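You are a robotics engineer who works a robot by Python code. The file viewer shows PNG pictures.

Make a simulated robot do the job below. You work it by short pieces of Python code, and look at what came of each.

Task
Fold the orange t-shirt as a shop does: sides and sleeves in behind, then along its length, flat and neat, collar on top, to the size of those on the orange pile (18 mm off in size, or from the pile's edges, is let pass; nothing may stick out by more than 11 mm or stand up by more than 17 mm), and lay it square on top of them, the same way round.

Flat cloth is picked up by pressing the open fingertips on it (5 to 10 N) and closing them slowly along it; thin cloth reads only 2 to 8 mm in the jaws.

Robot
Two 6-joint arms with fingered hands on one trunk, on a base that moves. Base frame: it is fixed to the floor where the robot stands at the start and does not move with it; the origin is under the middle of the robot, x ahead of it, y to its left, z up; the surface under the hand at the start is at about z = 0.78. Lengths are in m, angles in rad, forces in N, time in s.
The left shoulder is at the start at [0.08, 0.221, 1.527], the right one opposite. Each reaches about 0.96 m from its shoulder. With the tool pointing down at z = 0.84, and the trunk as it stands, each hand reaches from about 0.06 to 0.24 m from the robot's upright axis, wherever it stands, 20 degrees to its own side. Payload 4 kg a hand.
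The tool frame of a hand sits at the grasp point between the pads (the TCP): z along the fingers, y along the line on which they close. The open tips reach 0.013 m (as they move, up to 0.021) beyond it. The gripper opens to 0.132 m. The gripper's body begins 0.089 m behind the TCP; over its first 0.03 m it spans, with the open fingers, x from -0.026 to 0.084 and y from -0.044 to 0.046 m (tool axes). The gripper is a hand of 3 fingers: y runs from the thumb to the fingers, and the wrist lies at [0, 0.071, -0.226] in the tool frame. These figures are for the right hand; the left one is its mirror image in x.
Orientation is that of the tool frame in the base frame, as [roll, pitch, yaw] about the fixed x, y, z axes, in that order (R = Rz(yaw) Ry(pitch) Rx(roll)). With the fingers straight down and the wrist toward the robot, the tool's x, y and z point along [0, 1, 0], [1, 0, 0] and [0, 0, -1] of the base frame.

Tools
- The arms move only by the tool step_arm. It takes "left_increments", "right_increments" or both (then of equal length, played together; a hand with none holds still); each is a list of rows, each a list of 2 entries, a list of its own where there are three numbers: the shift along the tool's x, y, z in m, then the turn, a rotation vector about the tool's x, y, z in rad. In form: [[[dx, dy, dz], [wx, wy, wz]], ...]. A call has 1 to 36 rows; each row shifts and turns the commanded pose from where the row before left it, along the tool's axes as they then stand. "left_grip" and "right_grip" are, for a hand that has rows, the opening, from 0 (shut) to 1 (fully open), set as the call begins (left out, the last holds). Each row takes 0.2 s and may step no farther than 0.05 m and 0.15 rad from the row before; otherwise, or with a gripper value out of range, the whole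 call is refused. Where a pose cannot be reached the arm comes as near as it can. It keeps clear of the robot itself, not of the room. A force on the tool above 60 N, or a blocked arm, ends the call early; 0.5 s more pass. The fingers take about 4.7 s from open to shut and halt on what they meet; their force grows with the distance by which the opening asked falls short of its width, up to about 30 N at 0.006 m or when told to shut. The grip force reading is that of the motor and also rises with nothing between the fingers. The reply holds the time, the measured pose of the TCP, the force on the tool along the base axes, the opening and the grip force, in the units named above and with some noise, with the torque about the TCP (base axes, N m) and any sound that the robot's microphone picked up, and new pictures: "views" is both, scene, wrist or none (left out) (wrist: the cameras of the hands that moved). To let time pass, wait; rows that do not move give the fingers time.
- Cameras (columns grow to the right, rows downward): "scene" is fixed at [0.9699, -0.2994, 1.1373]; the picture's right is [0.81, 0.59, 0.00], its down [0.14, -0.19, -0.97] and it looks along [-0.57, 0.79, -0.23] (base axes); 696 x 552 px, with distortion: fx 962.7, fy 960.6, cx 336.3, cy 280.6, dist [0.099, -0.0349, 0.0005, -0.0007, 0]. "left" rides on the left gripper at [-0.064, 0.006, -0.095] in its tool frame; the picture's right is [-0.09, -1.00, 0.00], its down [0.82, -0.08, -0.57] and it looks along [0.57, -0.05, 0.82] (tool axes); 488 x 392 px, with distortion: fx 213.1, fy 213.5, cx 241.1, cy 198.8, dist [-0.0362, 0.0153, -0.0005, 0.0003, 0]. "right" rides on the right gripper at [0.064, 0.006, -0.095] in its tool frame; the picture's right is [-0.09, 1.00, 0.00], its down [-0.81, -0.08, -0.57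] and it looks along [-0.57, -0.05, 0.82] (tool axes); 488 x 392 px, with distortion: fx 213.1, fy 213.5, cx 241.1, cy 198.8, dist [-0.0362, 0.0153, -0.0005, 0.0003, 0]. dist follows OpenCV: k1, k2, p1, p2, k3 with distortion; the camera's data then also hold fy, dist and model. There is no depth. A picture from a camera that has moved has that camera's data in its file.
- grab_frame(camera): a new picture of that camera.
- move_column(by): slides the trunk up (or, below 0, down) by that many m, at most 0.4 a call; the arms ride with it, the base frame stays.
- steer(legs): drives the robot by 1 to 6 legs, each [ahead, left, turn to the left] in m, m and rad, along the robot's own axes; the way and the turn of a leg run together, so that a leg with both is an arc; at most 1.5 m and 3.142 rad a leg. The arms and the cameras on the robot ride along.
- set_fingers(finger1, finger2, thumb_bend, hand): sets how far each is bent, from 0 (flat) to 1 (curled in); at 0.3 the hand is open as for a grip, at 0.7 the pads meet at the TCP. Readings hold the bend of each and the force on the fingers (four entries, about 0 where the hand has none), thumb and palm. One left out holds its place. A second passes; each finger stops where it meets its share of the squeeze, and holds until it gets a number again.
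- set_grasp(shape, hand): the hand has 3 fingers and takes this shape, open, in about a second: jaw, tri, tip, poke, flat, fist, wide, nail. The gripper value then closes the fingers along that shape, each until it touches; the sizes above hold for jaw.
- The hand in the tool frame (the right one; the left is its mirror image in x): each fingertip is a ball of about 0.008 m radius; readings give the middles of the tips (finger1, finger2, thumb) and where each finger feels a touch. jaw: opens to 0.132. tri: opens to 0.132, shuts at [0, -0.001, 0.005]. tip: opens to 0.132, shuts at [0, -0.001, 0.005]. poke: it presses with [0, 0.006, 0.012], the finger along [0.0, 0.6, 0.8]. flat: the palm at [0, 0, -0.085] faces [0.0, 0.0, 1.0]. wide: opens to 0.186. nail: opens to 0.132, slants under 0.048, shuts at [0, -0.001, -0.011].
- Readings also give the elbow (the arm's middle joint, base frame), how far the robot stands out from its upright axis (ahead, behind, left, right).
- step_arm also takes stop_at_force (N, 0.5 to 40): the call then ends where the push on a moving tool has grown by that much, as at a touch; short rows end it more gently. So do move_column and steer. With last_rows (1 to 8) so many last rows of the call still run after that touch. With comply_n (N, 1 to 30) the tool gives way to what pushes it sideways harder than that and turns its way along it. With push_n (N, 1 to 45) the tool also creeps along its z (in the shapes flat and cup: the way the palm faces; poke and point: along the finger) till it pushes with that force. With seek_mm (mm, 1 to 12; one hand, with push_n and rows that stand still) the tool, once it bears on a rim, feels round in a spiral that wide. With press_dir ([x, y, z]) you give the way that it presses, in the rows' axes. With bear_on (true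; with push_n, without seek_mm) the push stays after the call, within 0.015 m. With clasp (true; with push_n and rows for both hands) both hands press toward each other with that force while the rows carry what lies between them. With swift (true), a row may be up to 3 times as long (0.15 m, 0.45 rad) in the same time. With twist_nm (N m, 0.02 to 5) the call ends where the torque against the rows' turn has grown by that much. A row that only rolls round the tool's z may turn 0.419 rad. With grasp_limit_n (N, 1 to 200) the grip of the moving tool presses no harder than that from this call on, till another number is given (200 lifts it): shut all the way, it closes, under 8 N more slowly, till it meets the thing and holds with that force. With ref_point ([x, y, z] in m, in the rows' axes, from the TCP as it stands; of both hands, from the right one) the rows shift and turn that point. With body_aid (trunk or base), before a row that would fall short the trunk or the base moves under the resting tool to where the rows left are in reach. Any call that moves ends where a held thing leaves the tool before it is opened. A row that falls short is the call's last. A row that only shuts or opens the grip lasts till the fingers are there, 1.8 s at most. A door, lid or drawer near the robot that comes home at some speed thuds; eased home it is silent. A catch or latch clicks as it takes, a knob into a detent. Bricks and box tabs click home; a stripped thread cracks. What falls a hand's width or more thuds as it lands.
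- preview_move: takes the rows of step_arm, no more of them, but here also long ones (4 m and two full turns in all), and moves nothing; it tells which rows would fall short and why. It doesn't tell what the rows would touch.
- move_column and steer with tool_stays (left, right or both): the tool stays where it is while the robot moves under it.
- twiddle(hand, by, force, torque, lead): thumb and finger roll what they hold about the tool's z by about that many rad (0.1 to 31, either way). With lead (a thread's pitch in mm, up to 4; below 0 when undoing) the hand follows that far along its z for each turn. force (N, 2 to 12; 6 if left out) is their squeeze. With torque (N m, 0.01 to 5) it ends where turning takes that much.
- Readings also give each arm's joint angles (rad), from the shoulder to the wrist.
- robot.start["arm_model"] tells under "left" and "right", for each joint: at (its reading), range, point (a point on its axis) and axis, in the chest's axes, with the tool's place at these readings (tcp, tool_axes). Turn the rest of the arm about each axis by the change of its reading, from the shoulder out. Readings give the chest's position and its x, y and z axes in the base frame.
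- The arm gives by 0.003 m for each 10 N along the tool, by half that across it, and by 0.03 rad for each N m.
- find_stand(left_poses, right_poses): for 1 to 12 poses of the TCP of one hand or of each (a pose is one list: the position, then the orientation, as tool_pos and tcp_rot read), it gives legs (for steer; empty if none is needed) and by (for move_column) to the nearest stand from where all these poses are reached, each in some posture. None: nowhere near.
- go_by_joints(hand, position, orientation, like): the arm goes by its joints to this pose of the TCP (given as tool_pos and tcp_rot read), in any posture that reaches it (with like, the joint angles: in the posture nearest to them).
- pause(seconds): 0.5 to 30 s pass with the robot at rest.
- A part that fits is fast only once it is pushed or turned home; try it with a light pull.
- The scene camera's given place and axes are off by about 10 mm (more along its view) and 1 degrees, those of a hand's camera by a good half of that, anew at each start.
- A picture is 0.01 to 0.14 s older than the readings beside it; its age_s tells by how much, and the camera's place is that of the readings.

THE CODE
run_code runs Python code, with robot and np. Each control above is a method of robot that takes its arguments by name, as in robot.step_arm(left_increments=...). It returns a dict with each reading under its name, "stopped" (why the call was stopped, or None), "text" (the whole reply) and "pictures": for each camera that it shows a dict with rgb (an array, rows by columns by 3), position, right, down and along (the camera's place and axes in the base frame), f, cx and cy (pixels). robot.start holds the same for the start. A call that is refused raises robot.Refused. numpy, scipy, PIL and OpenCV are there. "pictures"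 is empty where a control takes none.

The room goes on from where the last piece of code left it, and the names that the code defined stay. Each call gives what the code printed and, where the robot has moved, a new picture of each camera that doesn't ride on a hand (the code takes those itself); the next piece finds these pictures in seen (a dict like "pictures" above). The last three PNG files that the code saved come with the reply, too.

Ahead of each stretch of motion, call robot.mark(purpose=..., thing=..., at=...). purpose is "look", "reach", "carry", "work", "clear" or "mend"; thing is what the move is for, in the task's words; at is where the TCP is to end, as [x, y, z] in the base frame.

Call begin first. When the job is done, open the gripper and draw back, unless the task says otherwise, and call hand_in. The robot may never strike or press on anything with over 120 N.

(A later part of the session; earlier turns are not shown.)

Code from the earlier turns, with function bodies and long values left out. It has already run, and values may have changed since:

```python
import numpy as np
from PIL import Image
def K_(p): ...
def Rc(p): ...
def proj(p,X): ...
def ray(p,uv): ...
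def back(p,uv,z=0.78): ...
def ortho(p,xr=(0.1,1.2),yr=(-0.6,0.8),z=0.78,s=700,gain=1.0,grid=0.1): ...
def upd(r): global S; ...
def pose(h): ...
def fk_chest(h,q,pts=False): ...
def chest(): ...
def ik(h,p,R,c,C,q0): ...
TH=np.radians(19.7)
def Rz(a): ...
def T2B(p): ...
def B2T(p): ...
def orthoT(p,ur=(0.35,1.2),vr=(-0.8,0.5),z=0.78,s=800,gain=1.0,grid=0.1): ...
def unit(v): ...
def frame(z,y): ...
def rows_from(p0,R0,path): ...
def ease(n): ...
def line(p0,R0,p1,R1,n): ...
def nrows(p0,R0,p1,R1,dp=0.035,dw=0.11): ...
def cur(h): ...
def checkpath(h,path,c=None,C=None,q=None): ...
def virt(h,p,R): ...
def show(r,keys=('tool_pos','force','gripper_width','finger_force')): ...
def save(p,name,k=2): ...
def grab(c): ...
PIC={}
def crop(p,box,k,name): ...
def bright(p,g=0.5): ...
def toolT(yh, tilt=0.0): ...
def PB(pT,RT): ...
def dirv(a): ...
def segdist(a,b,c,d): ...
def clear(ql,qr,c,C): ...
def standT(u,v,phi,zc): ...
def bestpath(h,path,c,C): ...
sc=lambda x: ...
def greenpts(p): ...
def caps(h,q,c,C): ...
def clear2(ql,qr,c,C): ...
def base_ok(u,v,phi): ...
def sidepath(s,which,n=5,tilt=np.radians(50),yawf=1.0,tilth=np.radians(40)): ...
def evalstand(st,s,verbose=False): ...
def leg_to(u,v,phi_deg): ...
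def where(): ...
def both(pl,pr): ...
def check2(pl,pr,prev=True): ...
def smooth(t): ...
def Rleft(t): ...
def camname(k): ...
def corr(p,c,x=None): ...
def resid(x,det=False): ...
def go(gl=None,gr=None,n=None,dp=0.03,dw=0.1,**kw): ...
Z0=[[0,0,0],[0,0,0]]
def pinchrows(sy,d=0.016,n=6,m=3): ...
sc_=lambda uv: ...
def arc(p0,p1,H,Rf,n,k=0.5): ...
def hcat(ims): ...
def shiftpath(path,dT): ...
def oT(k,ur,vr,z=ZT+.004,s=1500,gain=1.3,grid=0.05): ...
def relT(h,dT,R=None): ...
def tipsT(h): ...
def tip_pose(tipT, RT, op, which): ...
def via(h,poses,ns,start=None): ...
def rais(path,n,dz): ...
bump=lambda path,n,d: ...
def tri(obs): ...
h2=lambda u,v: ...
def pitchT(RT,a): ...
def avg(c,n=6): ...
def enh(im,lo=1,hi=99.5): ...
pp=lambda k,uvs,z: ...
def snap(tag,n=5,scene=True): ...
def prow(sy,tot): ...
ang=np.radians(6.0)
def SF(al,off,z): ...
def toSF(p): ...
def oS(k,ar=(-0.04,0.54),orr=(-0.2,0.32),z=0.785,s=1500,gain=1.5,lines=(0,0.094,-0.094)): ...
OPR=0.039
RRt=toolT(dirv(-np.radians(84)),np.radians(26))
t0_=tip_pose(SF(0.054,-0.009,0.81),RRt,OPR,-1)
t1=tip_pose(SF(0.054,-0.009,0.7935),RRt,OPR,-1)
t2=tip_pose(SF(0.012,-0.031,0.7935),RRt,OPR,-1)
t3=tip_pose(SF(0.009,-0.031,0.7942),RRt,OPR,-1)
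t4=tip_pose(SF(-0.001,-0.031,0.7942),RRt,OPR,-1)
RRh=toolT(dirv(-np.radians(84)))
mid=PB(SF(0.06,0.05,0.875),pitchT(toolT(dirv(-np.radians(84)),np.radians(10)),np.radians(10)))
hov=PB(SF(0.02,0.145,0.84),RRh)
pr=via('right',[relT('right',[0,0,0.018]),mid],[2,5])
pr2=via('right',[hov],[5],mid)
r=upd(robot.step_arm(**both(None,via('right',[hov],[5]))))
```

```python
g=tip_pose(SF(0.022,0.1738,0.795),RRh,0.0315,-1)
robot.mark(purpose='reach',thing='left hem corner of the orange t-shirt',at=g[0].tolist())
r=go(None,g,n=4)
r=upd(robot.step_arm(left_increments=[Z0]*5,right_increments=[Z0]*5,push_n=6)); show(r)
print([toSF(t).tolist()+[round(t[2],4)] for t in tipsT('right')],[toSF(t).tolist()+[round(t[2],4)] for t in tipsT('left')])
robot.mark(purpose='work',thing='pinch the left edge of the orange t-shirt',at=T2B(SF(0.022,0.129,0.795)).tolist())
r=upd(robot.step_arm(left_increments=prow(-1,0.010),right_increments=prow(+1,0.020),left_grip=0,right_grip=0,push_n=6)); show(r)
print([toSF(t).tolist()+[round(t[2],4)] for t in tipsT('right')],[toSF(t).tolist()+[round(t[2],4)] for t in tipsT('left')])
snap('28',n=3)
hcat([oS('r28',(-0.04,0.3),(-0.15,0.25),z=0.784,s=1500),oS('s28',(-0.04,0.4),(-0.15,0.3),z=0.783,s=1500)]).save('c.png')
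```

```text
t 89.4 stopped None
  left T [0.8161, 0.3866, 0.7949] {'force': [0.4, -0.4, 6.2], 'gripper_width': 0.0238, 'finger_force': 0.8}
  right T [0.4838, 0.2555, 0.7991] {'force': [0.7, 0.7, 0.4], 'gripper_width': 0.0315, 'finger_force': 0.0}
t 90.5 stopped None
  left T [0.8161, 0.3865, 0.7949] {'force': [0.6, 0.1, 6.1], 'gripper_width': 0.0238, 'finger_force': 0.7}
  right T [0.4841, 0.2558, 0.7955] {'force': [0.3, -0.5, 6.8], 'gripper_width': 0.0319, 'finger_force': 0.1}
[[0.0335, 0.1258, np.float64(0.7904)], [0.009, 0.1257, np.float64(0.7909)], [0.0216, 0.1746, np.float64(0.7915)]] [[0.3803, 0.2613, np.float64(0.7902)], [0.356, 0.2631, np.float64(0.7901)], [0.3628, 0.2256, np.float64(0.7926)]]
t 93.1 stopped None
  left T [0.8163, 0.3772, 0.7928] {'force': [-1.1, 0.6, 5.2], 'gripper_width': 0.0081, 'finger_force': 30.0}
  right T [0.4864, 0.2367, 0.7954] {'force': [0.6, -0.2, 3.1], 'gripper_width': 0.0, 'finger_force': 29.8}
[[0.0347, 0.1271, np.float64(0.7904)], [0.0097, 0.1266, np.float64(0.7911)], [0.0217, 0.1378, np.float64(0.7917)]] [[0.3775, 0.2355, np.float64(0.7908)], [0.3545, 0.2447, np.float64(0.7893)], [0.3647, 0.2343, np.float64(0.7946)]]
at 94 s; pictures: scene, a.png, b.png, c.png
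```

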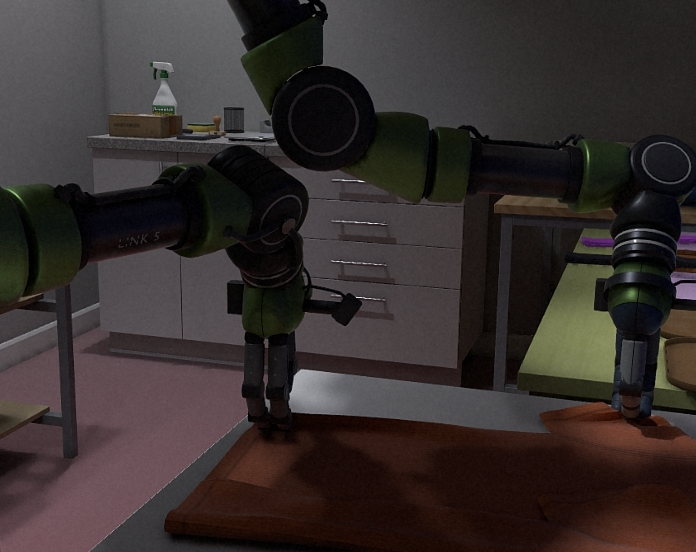

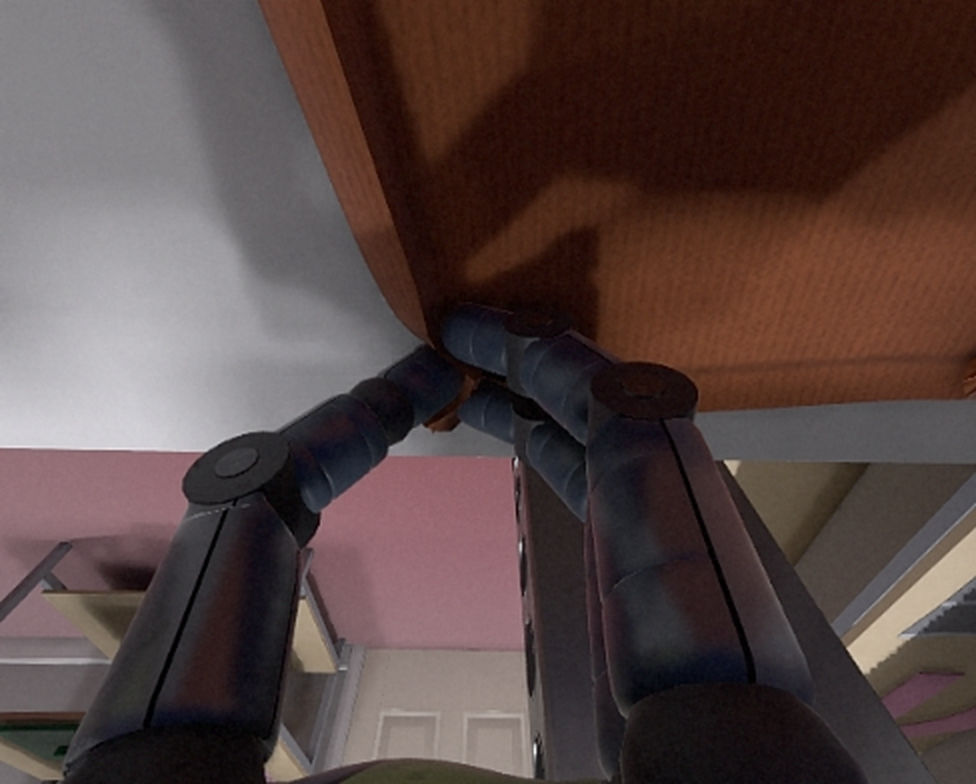

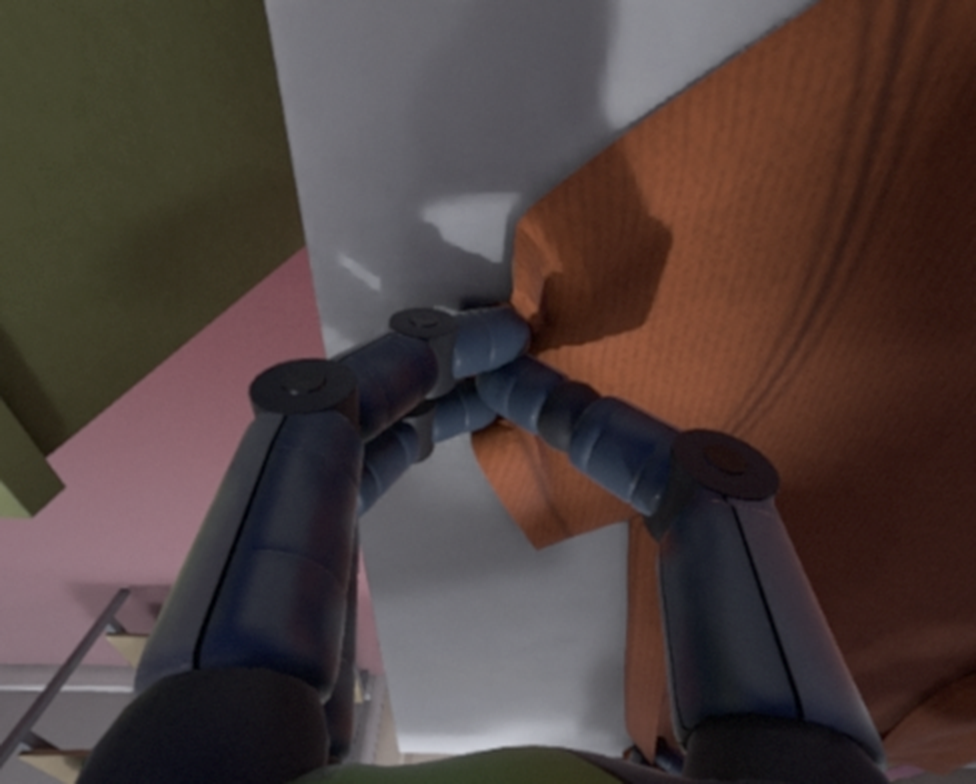

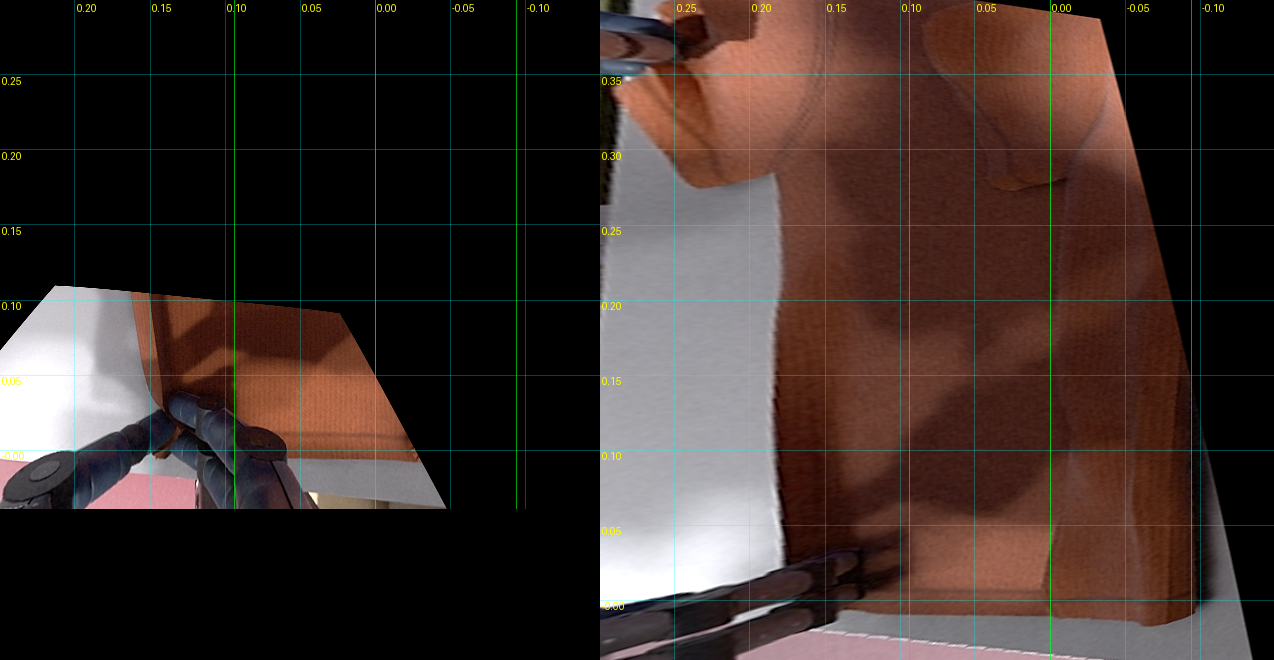

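```python
pl0=B2T(cur('left')[0]); pr0=B2T(cur('right')[0]); N=20
FL=arc(pl0,SF(0.369,-0.040,0.822),0.088,lambda s:toolT(dirv(np.radians(88+14*s)),np.radians(18)*s),N)
FR=arc(pr0,SF(0.021,0.0605,0.810),0.026,lambda s:toolT(dirv(-np.radians(84)),-np.radians(12)*s),N)
check2(FL,FR)
robot.mark(purpose='work',thing='fold the left side and sleeve of the orange t-shirt in',at=FL[-1][0].tolist())
r=upd(robot.step_arm(**both(FL[:5],FR[:5]))); show(r); print(r['left_fingertips'])
snap('29',n=3)
crop(bright(PIC['s29'],0.8),(140,330,696,552),3,'c.png')
```

```text
err 0.0 0.0 margin 0.2 0.51 clear [0.08 0.07 0.07 0.07 0.06 0.06 0.06 0.06 0.06 0.06 0.06 0.06 0.06 0.06 0.06 0.07 0.07 0.08 0.08 0.08]
end q [-0.35  0.46  1.09  0.33 -1.35  2.08] [-0.91 -0.3   1.88  0.73 -0.97  2.14]
every row is in reach
left fingertips at the last pose, as now bent (base frame): [[0.774, 0.391, 0.818], [0.75, 0.384, 0.818], [0.766, 0.381, 0.82]]
right fingertips at the last pose, as now bent (base frame): [[0.419, 0.325, 0.803], [0.398, 0.314, 0.804], [0.404, 0.33, 0.807]]
t 95.8 stopped None
  left T [0.8225, 0.3232, 0.8578] {'force': [-0.1, -0.1, 0.0], 'gripper_width': 0.0062, 'finger_force': 29.6}
  right T [0.4878, 0.2216, 0.8148] {'force': [-0.2, 0.5, -0.8], 'gripper_width': 0.0, 'finger_force': 29.6}
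[[-0.0124, 0.0015, 0.002], [0.0123, 0.0058, 0.0029], [0.0001, -0.0016, -0.0018]]
at 96 s; pictures: scene, a.png, b.png, c.png
```

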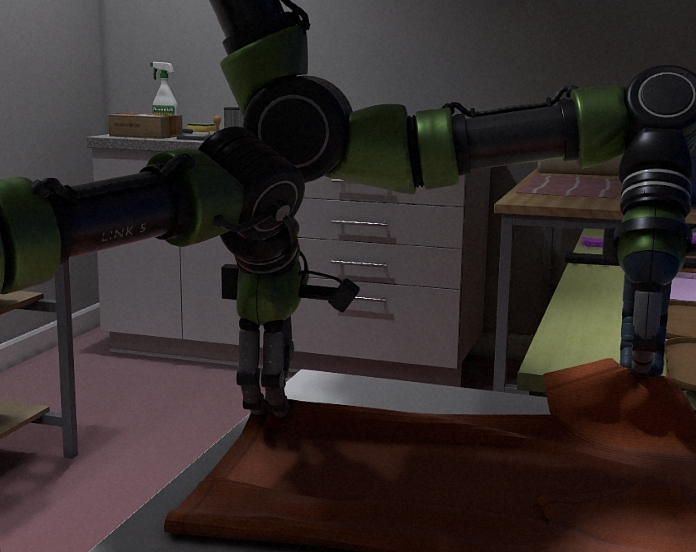

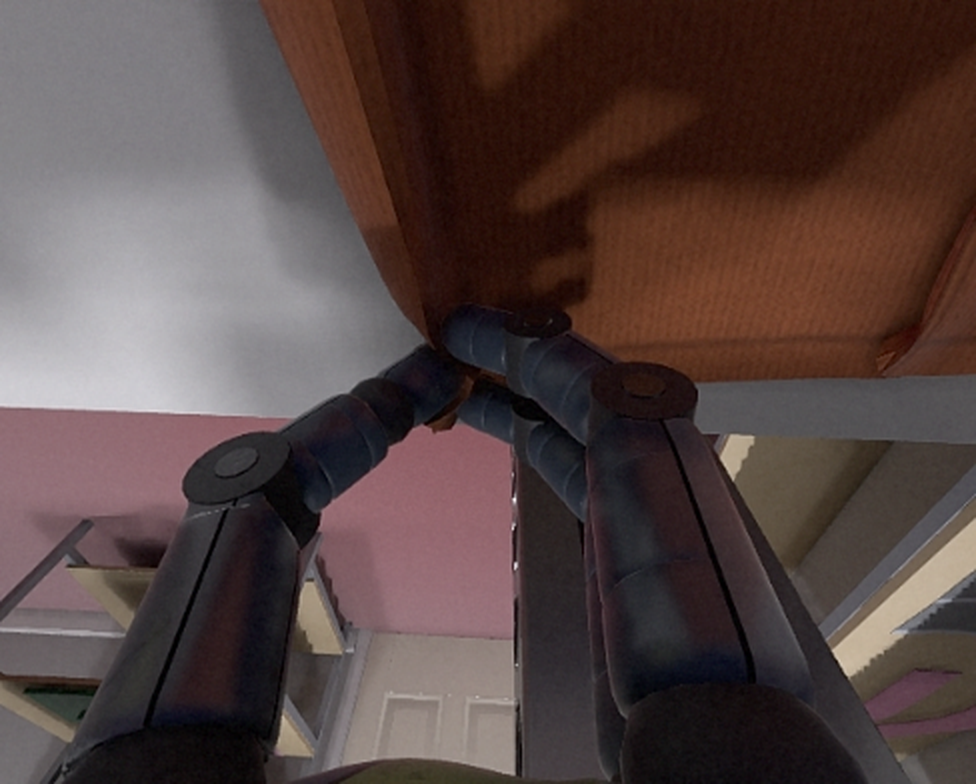

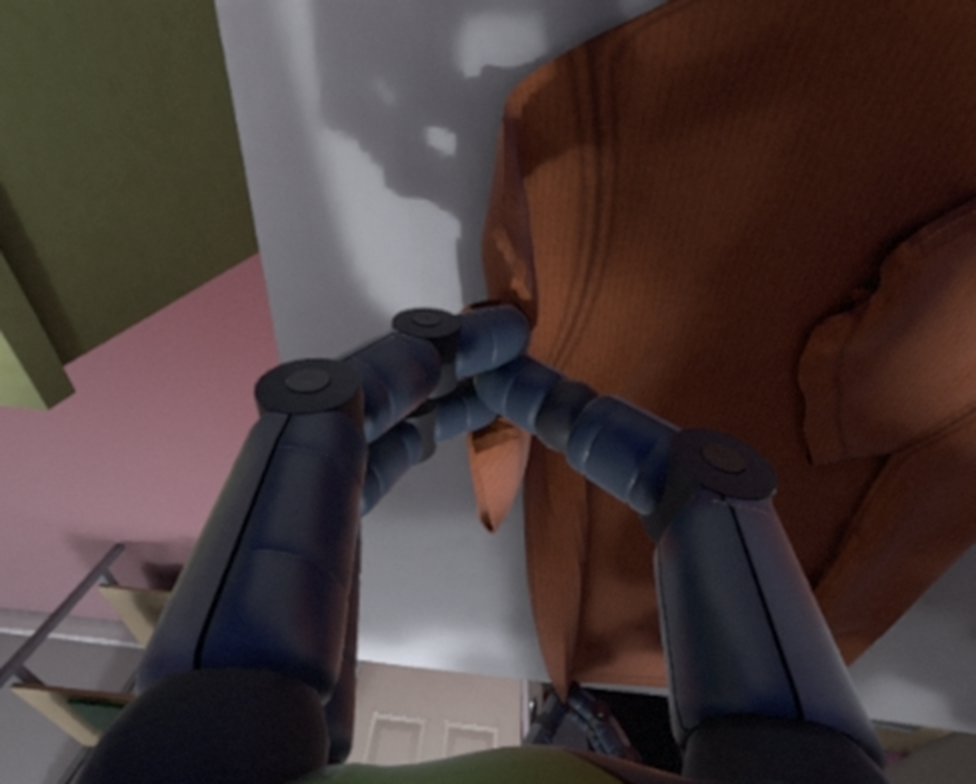

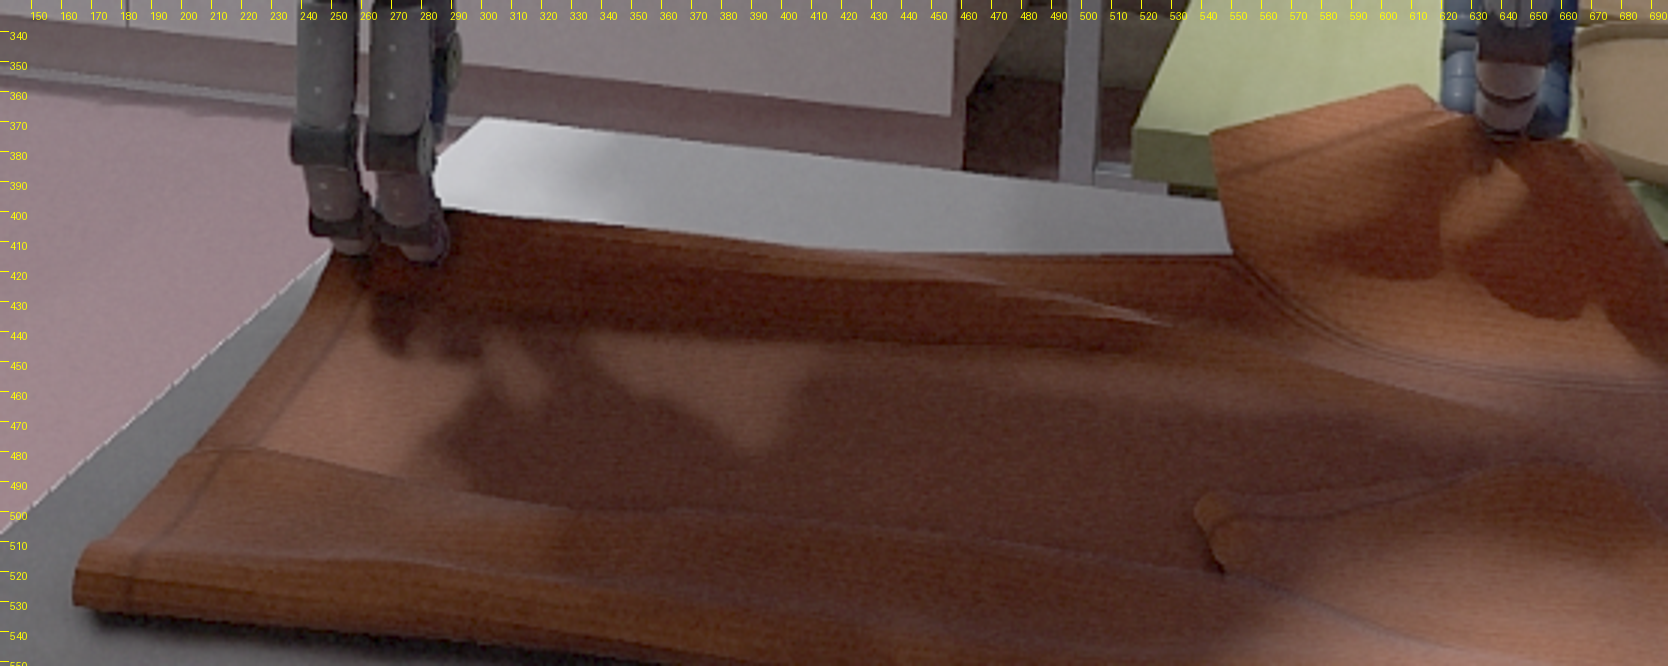

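```python
r=upd(robot.step_arm(**both(FL[5:],FR[5:]))); show(r)
snap('30',n=4)
hcat([oS('l30',(-0.04,0.5),(-0.15,0.15),z=0.79,s=1600),oS('r30',(-0.04,0.5),(-0.15,0.15),z=0.79,s=1600),oS('s30',(-0.04,0.5),(-0.15,0.15),z=0.79,s=1600)]).save('b.png')
crop(bright(PIC['s30'],0.8),(140,380,696,552),3,'c.png')
save(PIC['l30'],'a.png')
```

```text
t 100.2 stopped None
  left T [0.8487, 0.102, 0.8215] {'force': [-0.4, 0.1, 0.6], 'gripper_width': 0.0055, 'finger_force': 30.8}
  right T [0.4923, 0.1664, 0.8106] {'force': [0.2, 0.5, -0.2], 'gripper_width': 0.0, 'finger_force': 29.9}
at 102 s; pictures: scene, b.png, c.png, a.png
```

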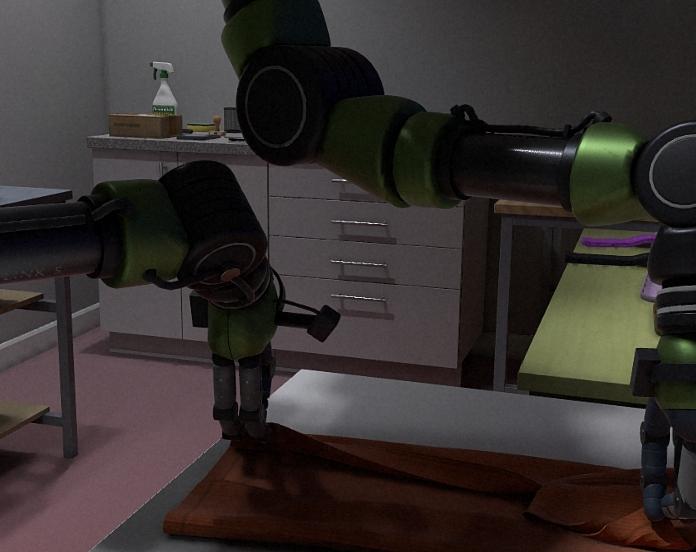

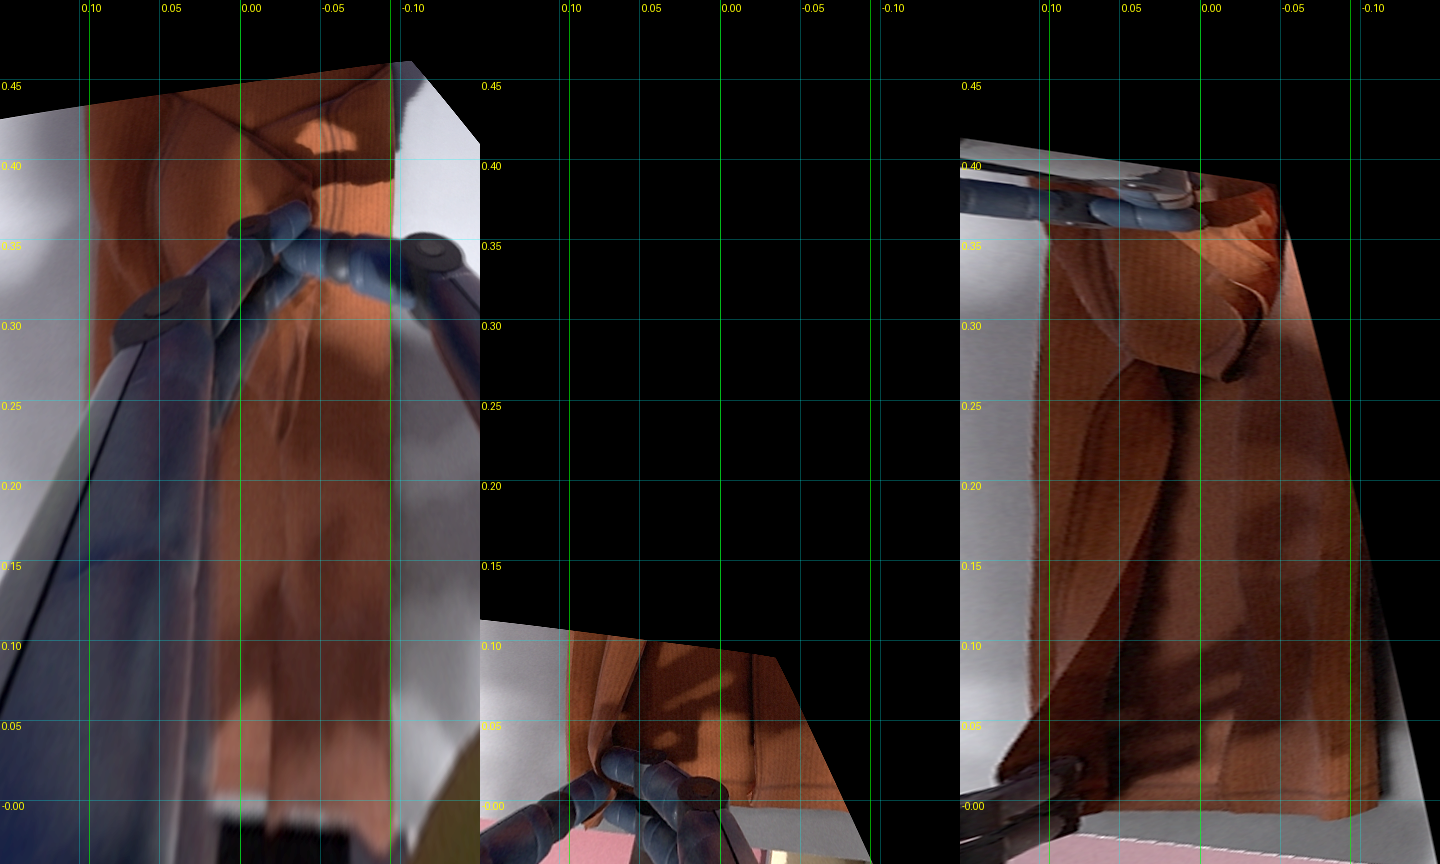

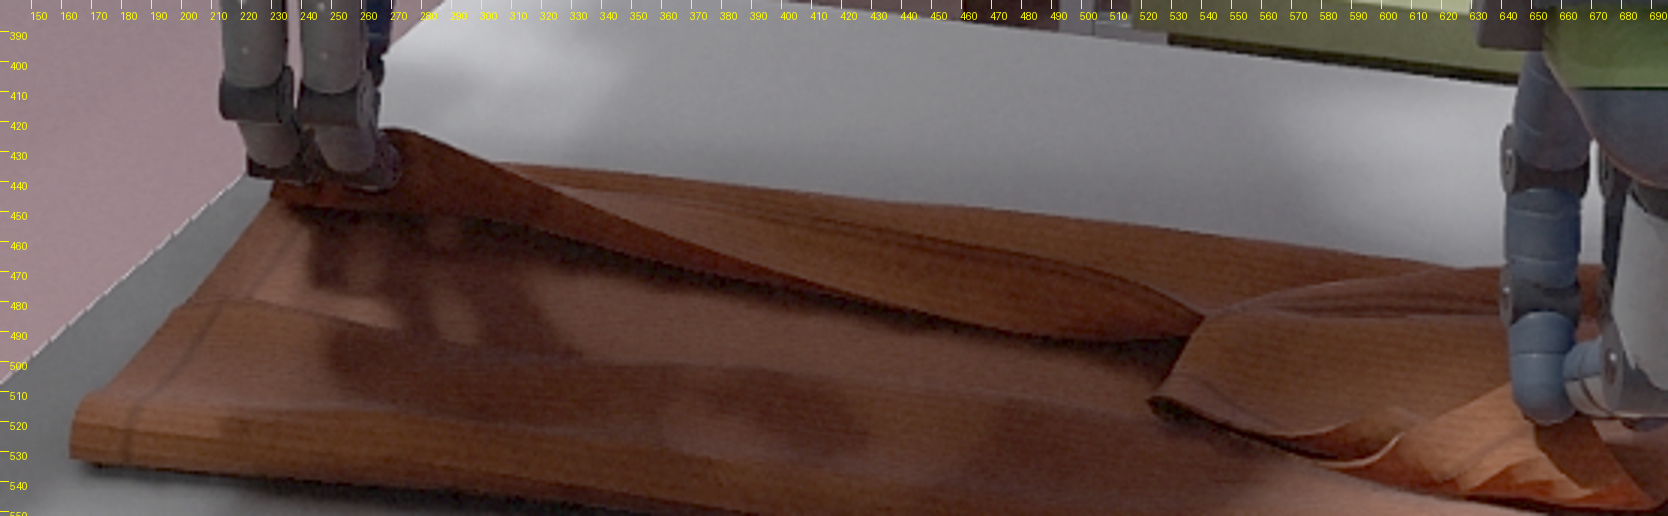

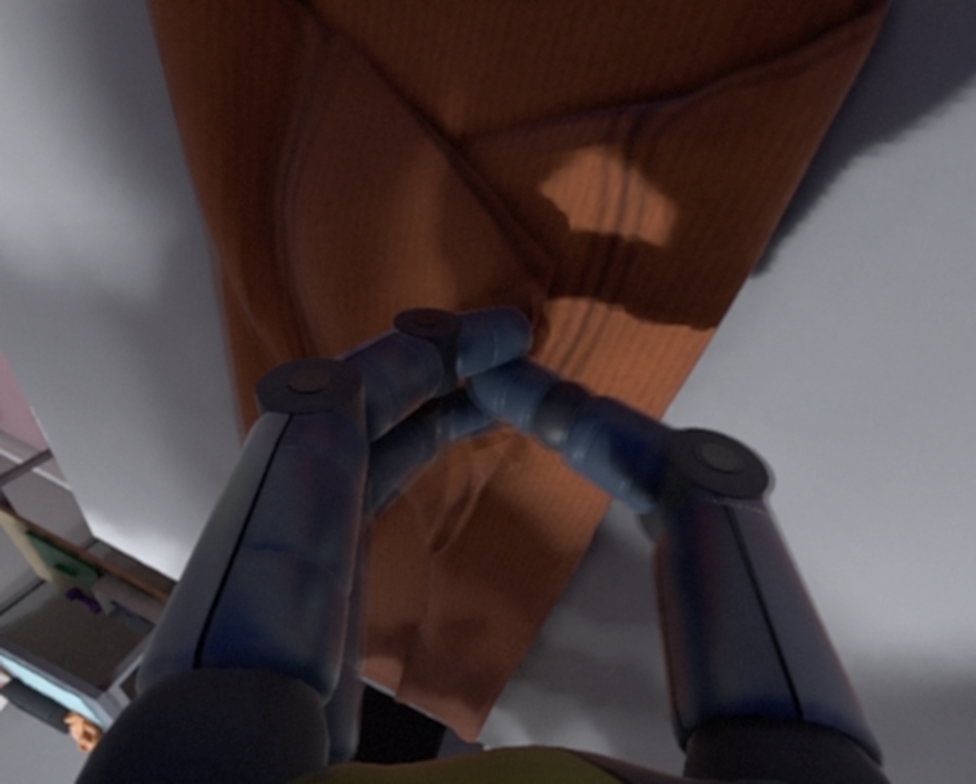

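```python
def relS(h,d,R=None): return relT(h,Rz(ang)@np.array(d,float),R)
robot.mark(purpose='clear',thing='left side of the orange t-shirt',at=relS('left',[0,-0.014,0.002])[0].tolist())
r=go(relS('left',[0,-0.014,0.002]),relS('right',[0,-0.013,0.001],Rz(TH)@toolT(dirv(-np.radians(84)),-np.radians(2))),n=4,left_grip=0.028/0.132,right_grip=0.028/0.132)
print([toSF(t).tolist()+[round(t[2],4)] for t in tipsT('right')],[toSF(t).tolist()+[round(t[2],4)] for t in tipsT('left')])
snap('31',n=4)
crop(bright(PIC['s31'],0.8),(140,380,696,552),3,'c.png')
```

```text
t 104.2 stopped None
  left T [0.85, 0.0885, 0.8231] {'force': [0.4, -0.3, -0.3], 'gripper_width': 0.0282, 'finger_force': 0.0}
  right T [0.4932, 0.1545, 0.8118] {'force': [0.5, 0.2, -0.3], 'gripper_width': 0.0299, 'finger_force': 0.1}
[[0.0326, 0.0265, np.float64(0.8063)], [0.0083, 0.0262, np.float64(0.8067)], [0.0203, 0.071, np.float64(0.8085)]] [[0.3782, -0.0312, np.float64(0.825)], [0.3545, -0.0336, np.float64(0.8243)], [0.3701, -0.0751, np.float64(0.8128)]]
at 104 s; pictures: scene, a.png, b.png, c.png
```

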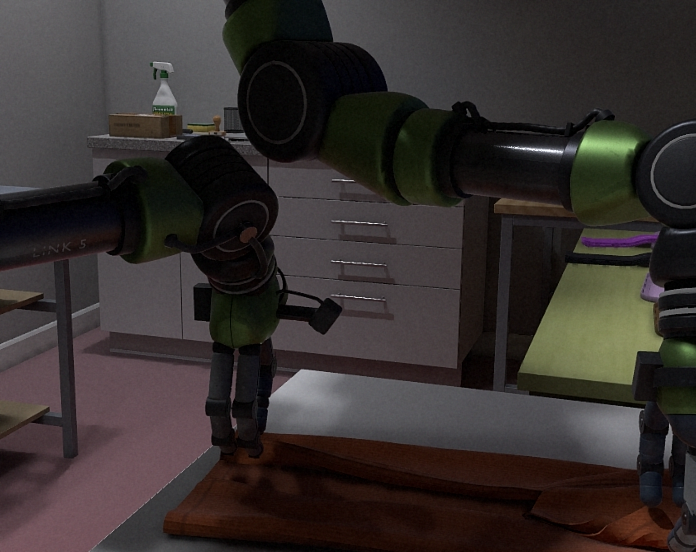

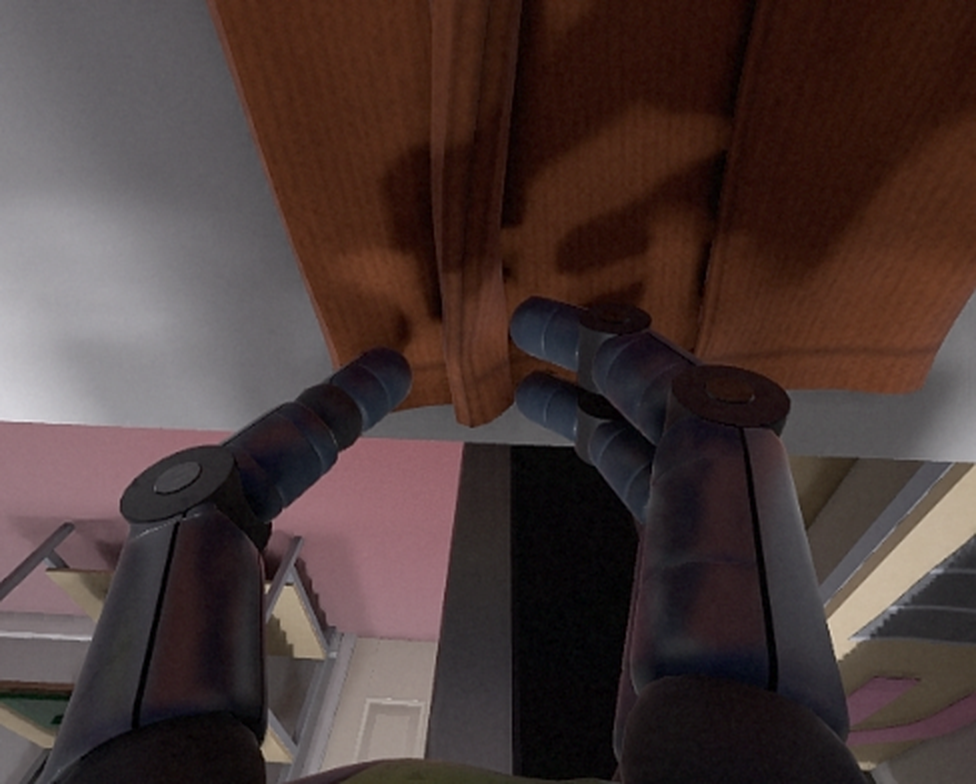

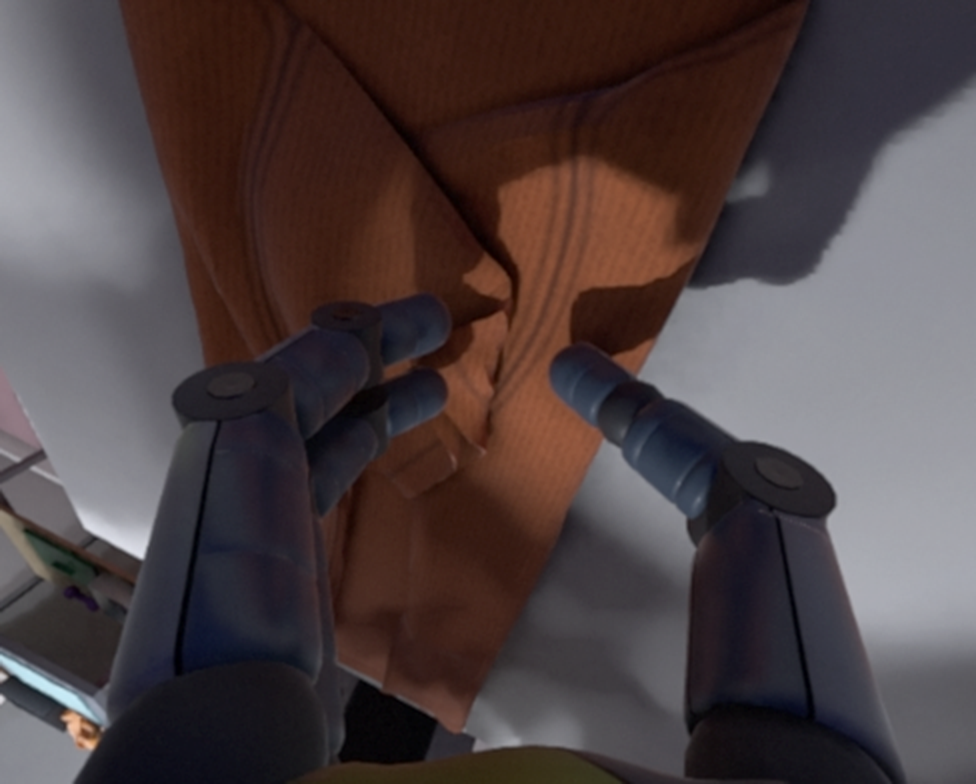

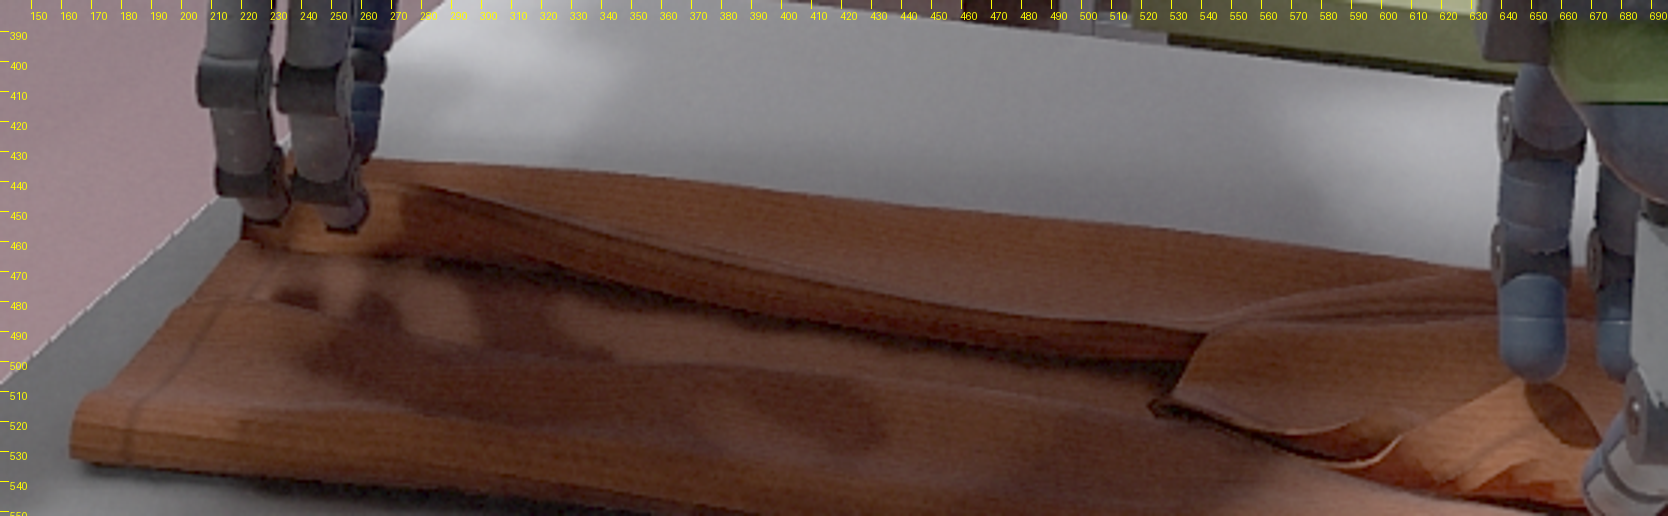

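```python
PIC['l31']=avg('left',10); PIC['s31']=avg('scene',8)
im=Image.fromarray(PIC['l31']['rgb']).crop((150,90,310,270)).resize((160*6,180*6),Image.BICUBIC)
crop(bright(PIC['l31'],0.8),(170,100,290,260),6,'a.png')
crop(bright(PIC['s31'],0.7),(510,450,696,552),7,'b.png')
hcat([oS('l31',(0.2,0.47),(-0.12,0.12),z=0.80,s=3000,gain=1.7),oS('l30',(0.2,0.47),(-0.12,0.12),z=0.80,s=3000,gain=1.7)]).save('c.png')
print(toSF(B2T(PIC['l31']['position'])),PIC['l31']['position'][2])
```

```text
[ 0.4351 -0.0717] 0.9155
at 104 s; pictures: a.png, b.png, c.png
```

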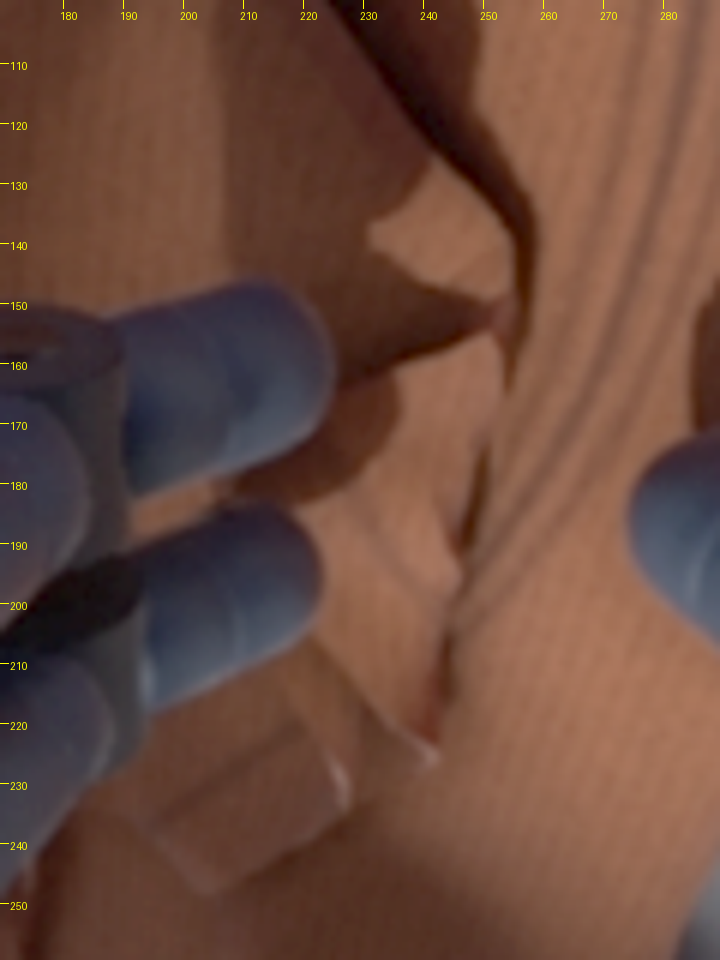

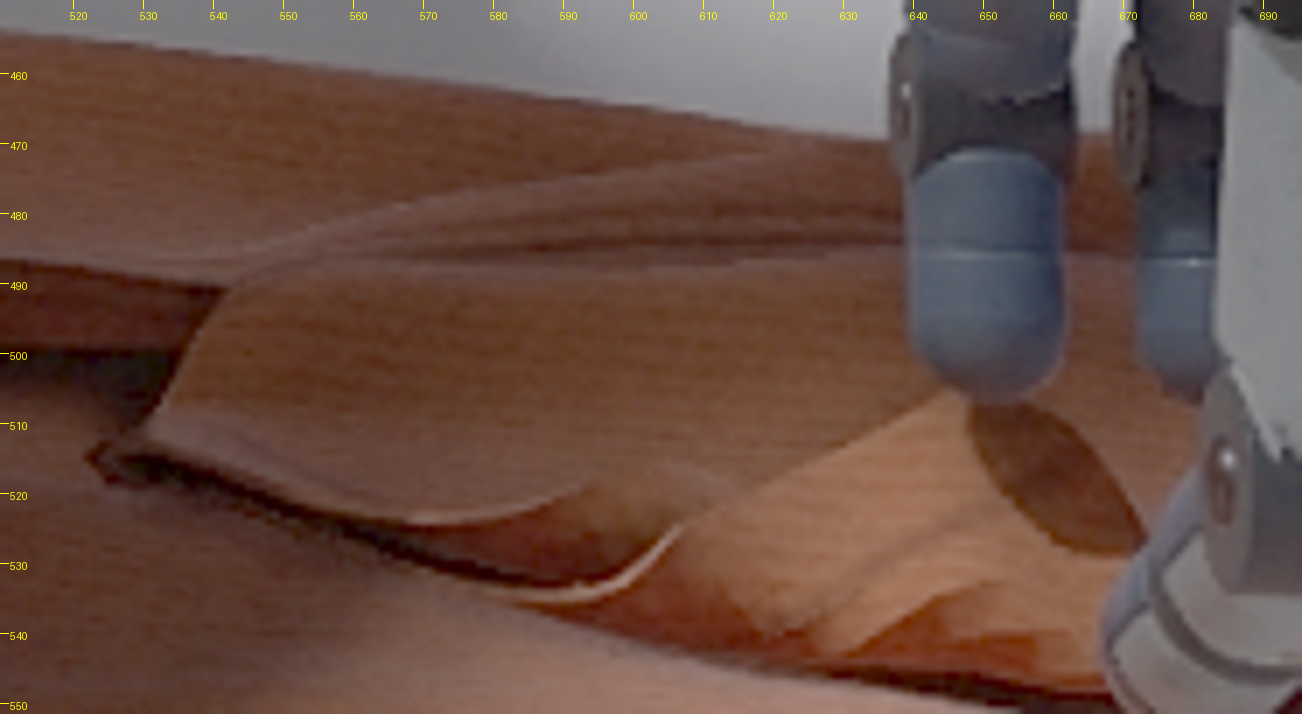

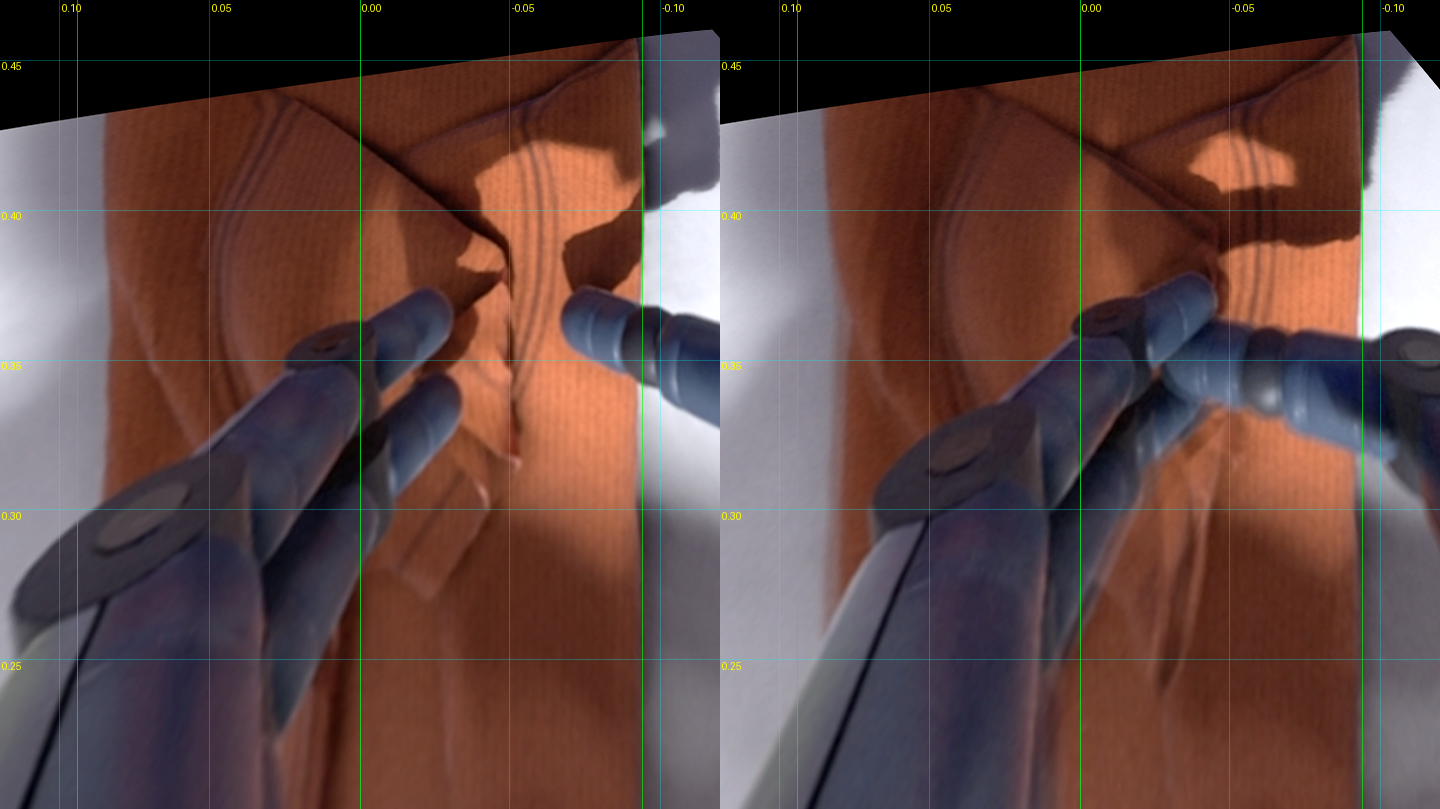

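```python
def triS(obs):
    X,e=tri(obs); return toSF(X).tolist(),float(X[2]),e
print('tip',triS([('l31',(206,181)),('s31',(647,506))]))
print('crest low end',triS([('l31',(241,226)),('s31',(596,533))]))
print('cuff corner',triS([('l31',(204,249)),('s31',(524,515))]))
print('cuff bump',triS([('l31',(227,233)),('s31',(580,522))]))
print('stitch end',triS([('l31',(244,199)),('s31',(622,539))]))
for h in('left','right'):
    print(h,proj(corr(PIC['s31'],'scene'),T2B(tipsT(h))).round(1).tolist())
```

```text
tip ([0.3525, -0.0229], 0.8102, [0.0, 0.0])
crest low end ([0.3141, -0.0525], 0.7983, [0.0005, 0.0005])
cuff corner ([0.2616, -0.0216], 0.7921, [0.0012, 0.0012])
cuff bump ([0.3031, -0.0428], 0.8008, [0.0003, 0.0003])
stitch end ([0.3344, -0.0477], 0.7922, [0.0012, 0.0012])
left [[686.3, 496.3], [652.7, 495.0], [682.0, 538.0]]
right [[260.7, 446.7], [234.1, 444.0], [261.1, 425.3]]
at 104 s; pictures: none, as the robot has not moved
```

```python
RLv=toolT(dirv(np.radians(96)),np.radians(-5)); RRv=toolT(dirv(-np.radians(84)),np.radians(2))
l1=tip_pose(SF(0.356,-0.002,0.826),toolT(dirv(np.radians(98)),np.radians(4)),0.028,1); l2=tip_pose(SF(0.352,-0.006,0.8125),RLv,0.028,1); l3=tip_pose(SF(0.349,-0.045,0.811),RLv,0.028,1); l4=tip_pose(SF(0.348,-0.072,0.809),RLv,0.028,1)
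r1=tip_pose(SF(0.02,0.055,0.8065),RRv,0.0299,-1); r2=tip_pose(SF(0.02,0.04,0.8055),RRv,0.0299,-1); r3=tip_pose(SF(0.02,0.02,0.803),RRv,0.0299,-1); r4=tip_pose(SF(0.02,0.008,0.802),RRv,0.0299,-1)
pl=via('left',[l1,l2,l3,l4],[4,2,4,3]); pr=via('right',[r1,r2,r3,r4],[4,2,4,3]); check2(pl,pr)
robot.mark(purpose='work',thing='stroke the left cuff and side edge of the orange t-shirt flat',at=l4[0].tolist())
r=upd(robot.step_arm(**both(pl,pr))); show(r)
print([toSF(t).tolist()+[round(t[2],4)] for t in tipsT('right')],[toSF(t).tolist()+[round(t[2],4)] for t in tipsT('left')])
snap('32',n=4)
crop(bright(PIC['s32'],0.8),(140,380,696,552),3,'c.png')
```

```text
err 0.0 0.0 margin 0.6 0.6 clear [0.06 0.06 0.07 0.07 0.08 0.09 0.09 0.09 0.1  0.1  0.1  0.1  0.1 ]
end q [-0.29  0.35  1.19  0.75 -1.27  1.83] [-0.85 -0.35  1.97  0.51 -1.18  2.23]
every row is in reach
left fingertips at the last pose, as now bent (base frame): [[0.771, 0.351, 0.81], [0.749, 0.341, 0.808], [0.779, 0.305, 0.814]]
right fingertips at the last pose, as now bent (base frame): [[0.46, 0.239, 0.802], [0.438, 0.229, 0.802], [0.43, 0.275, 0.801]]
t 107.3 stopped None
  left T [0.8336, 0.0481, 0.8163] {'force': [-0.3, 0.7, 0.9], 'gripper_width': 0.0282, 'finger_force': 0.1}
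  right T [0.4994, 0.0911, 0.8063] {'force': [0.1, 0.5, 0.4], 'gripper_width': 0.0299, 'finger_force': 0.0}
[[0.032, -0.0376, np.float64(0.8022)], [0.0077, -0.0377, np.float64(0.8027)], [0.0199, 0.007, np.float64(0.8015)]] [[0.3601, -0.0718, np.float64(0.8093)], [0.3363, -0.072, np.float64(0.8086)], [0.3475, -0.1161, np.float64(0.8147)]]
at 108 s; pictures: scene, a.png, b.png, c.png
```

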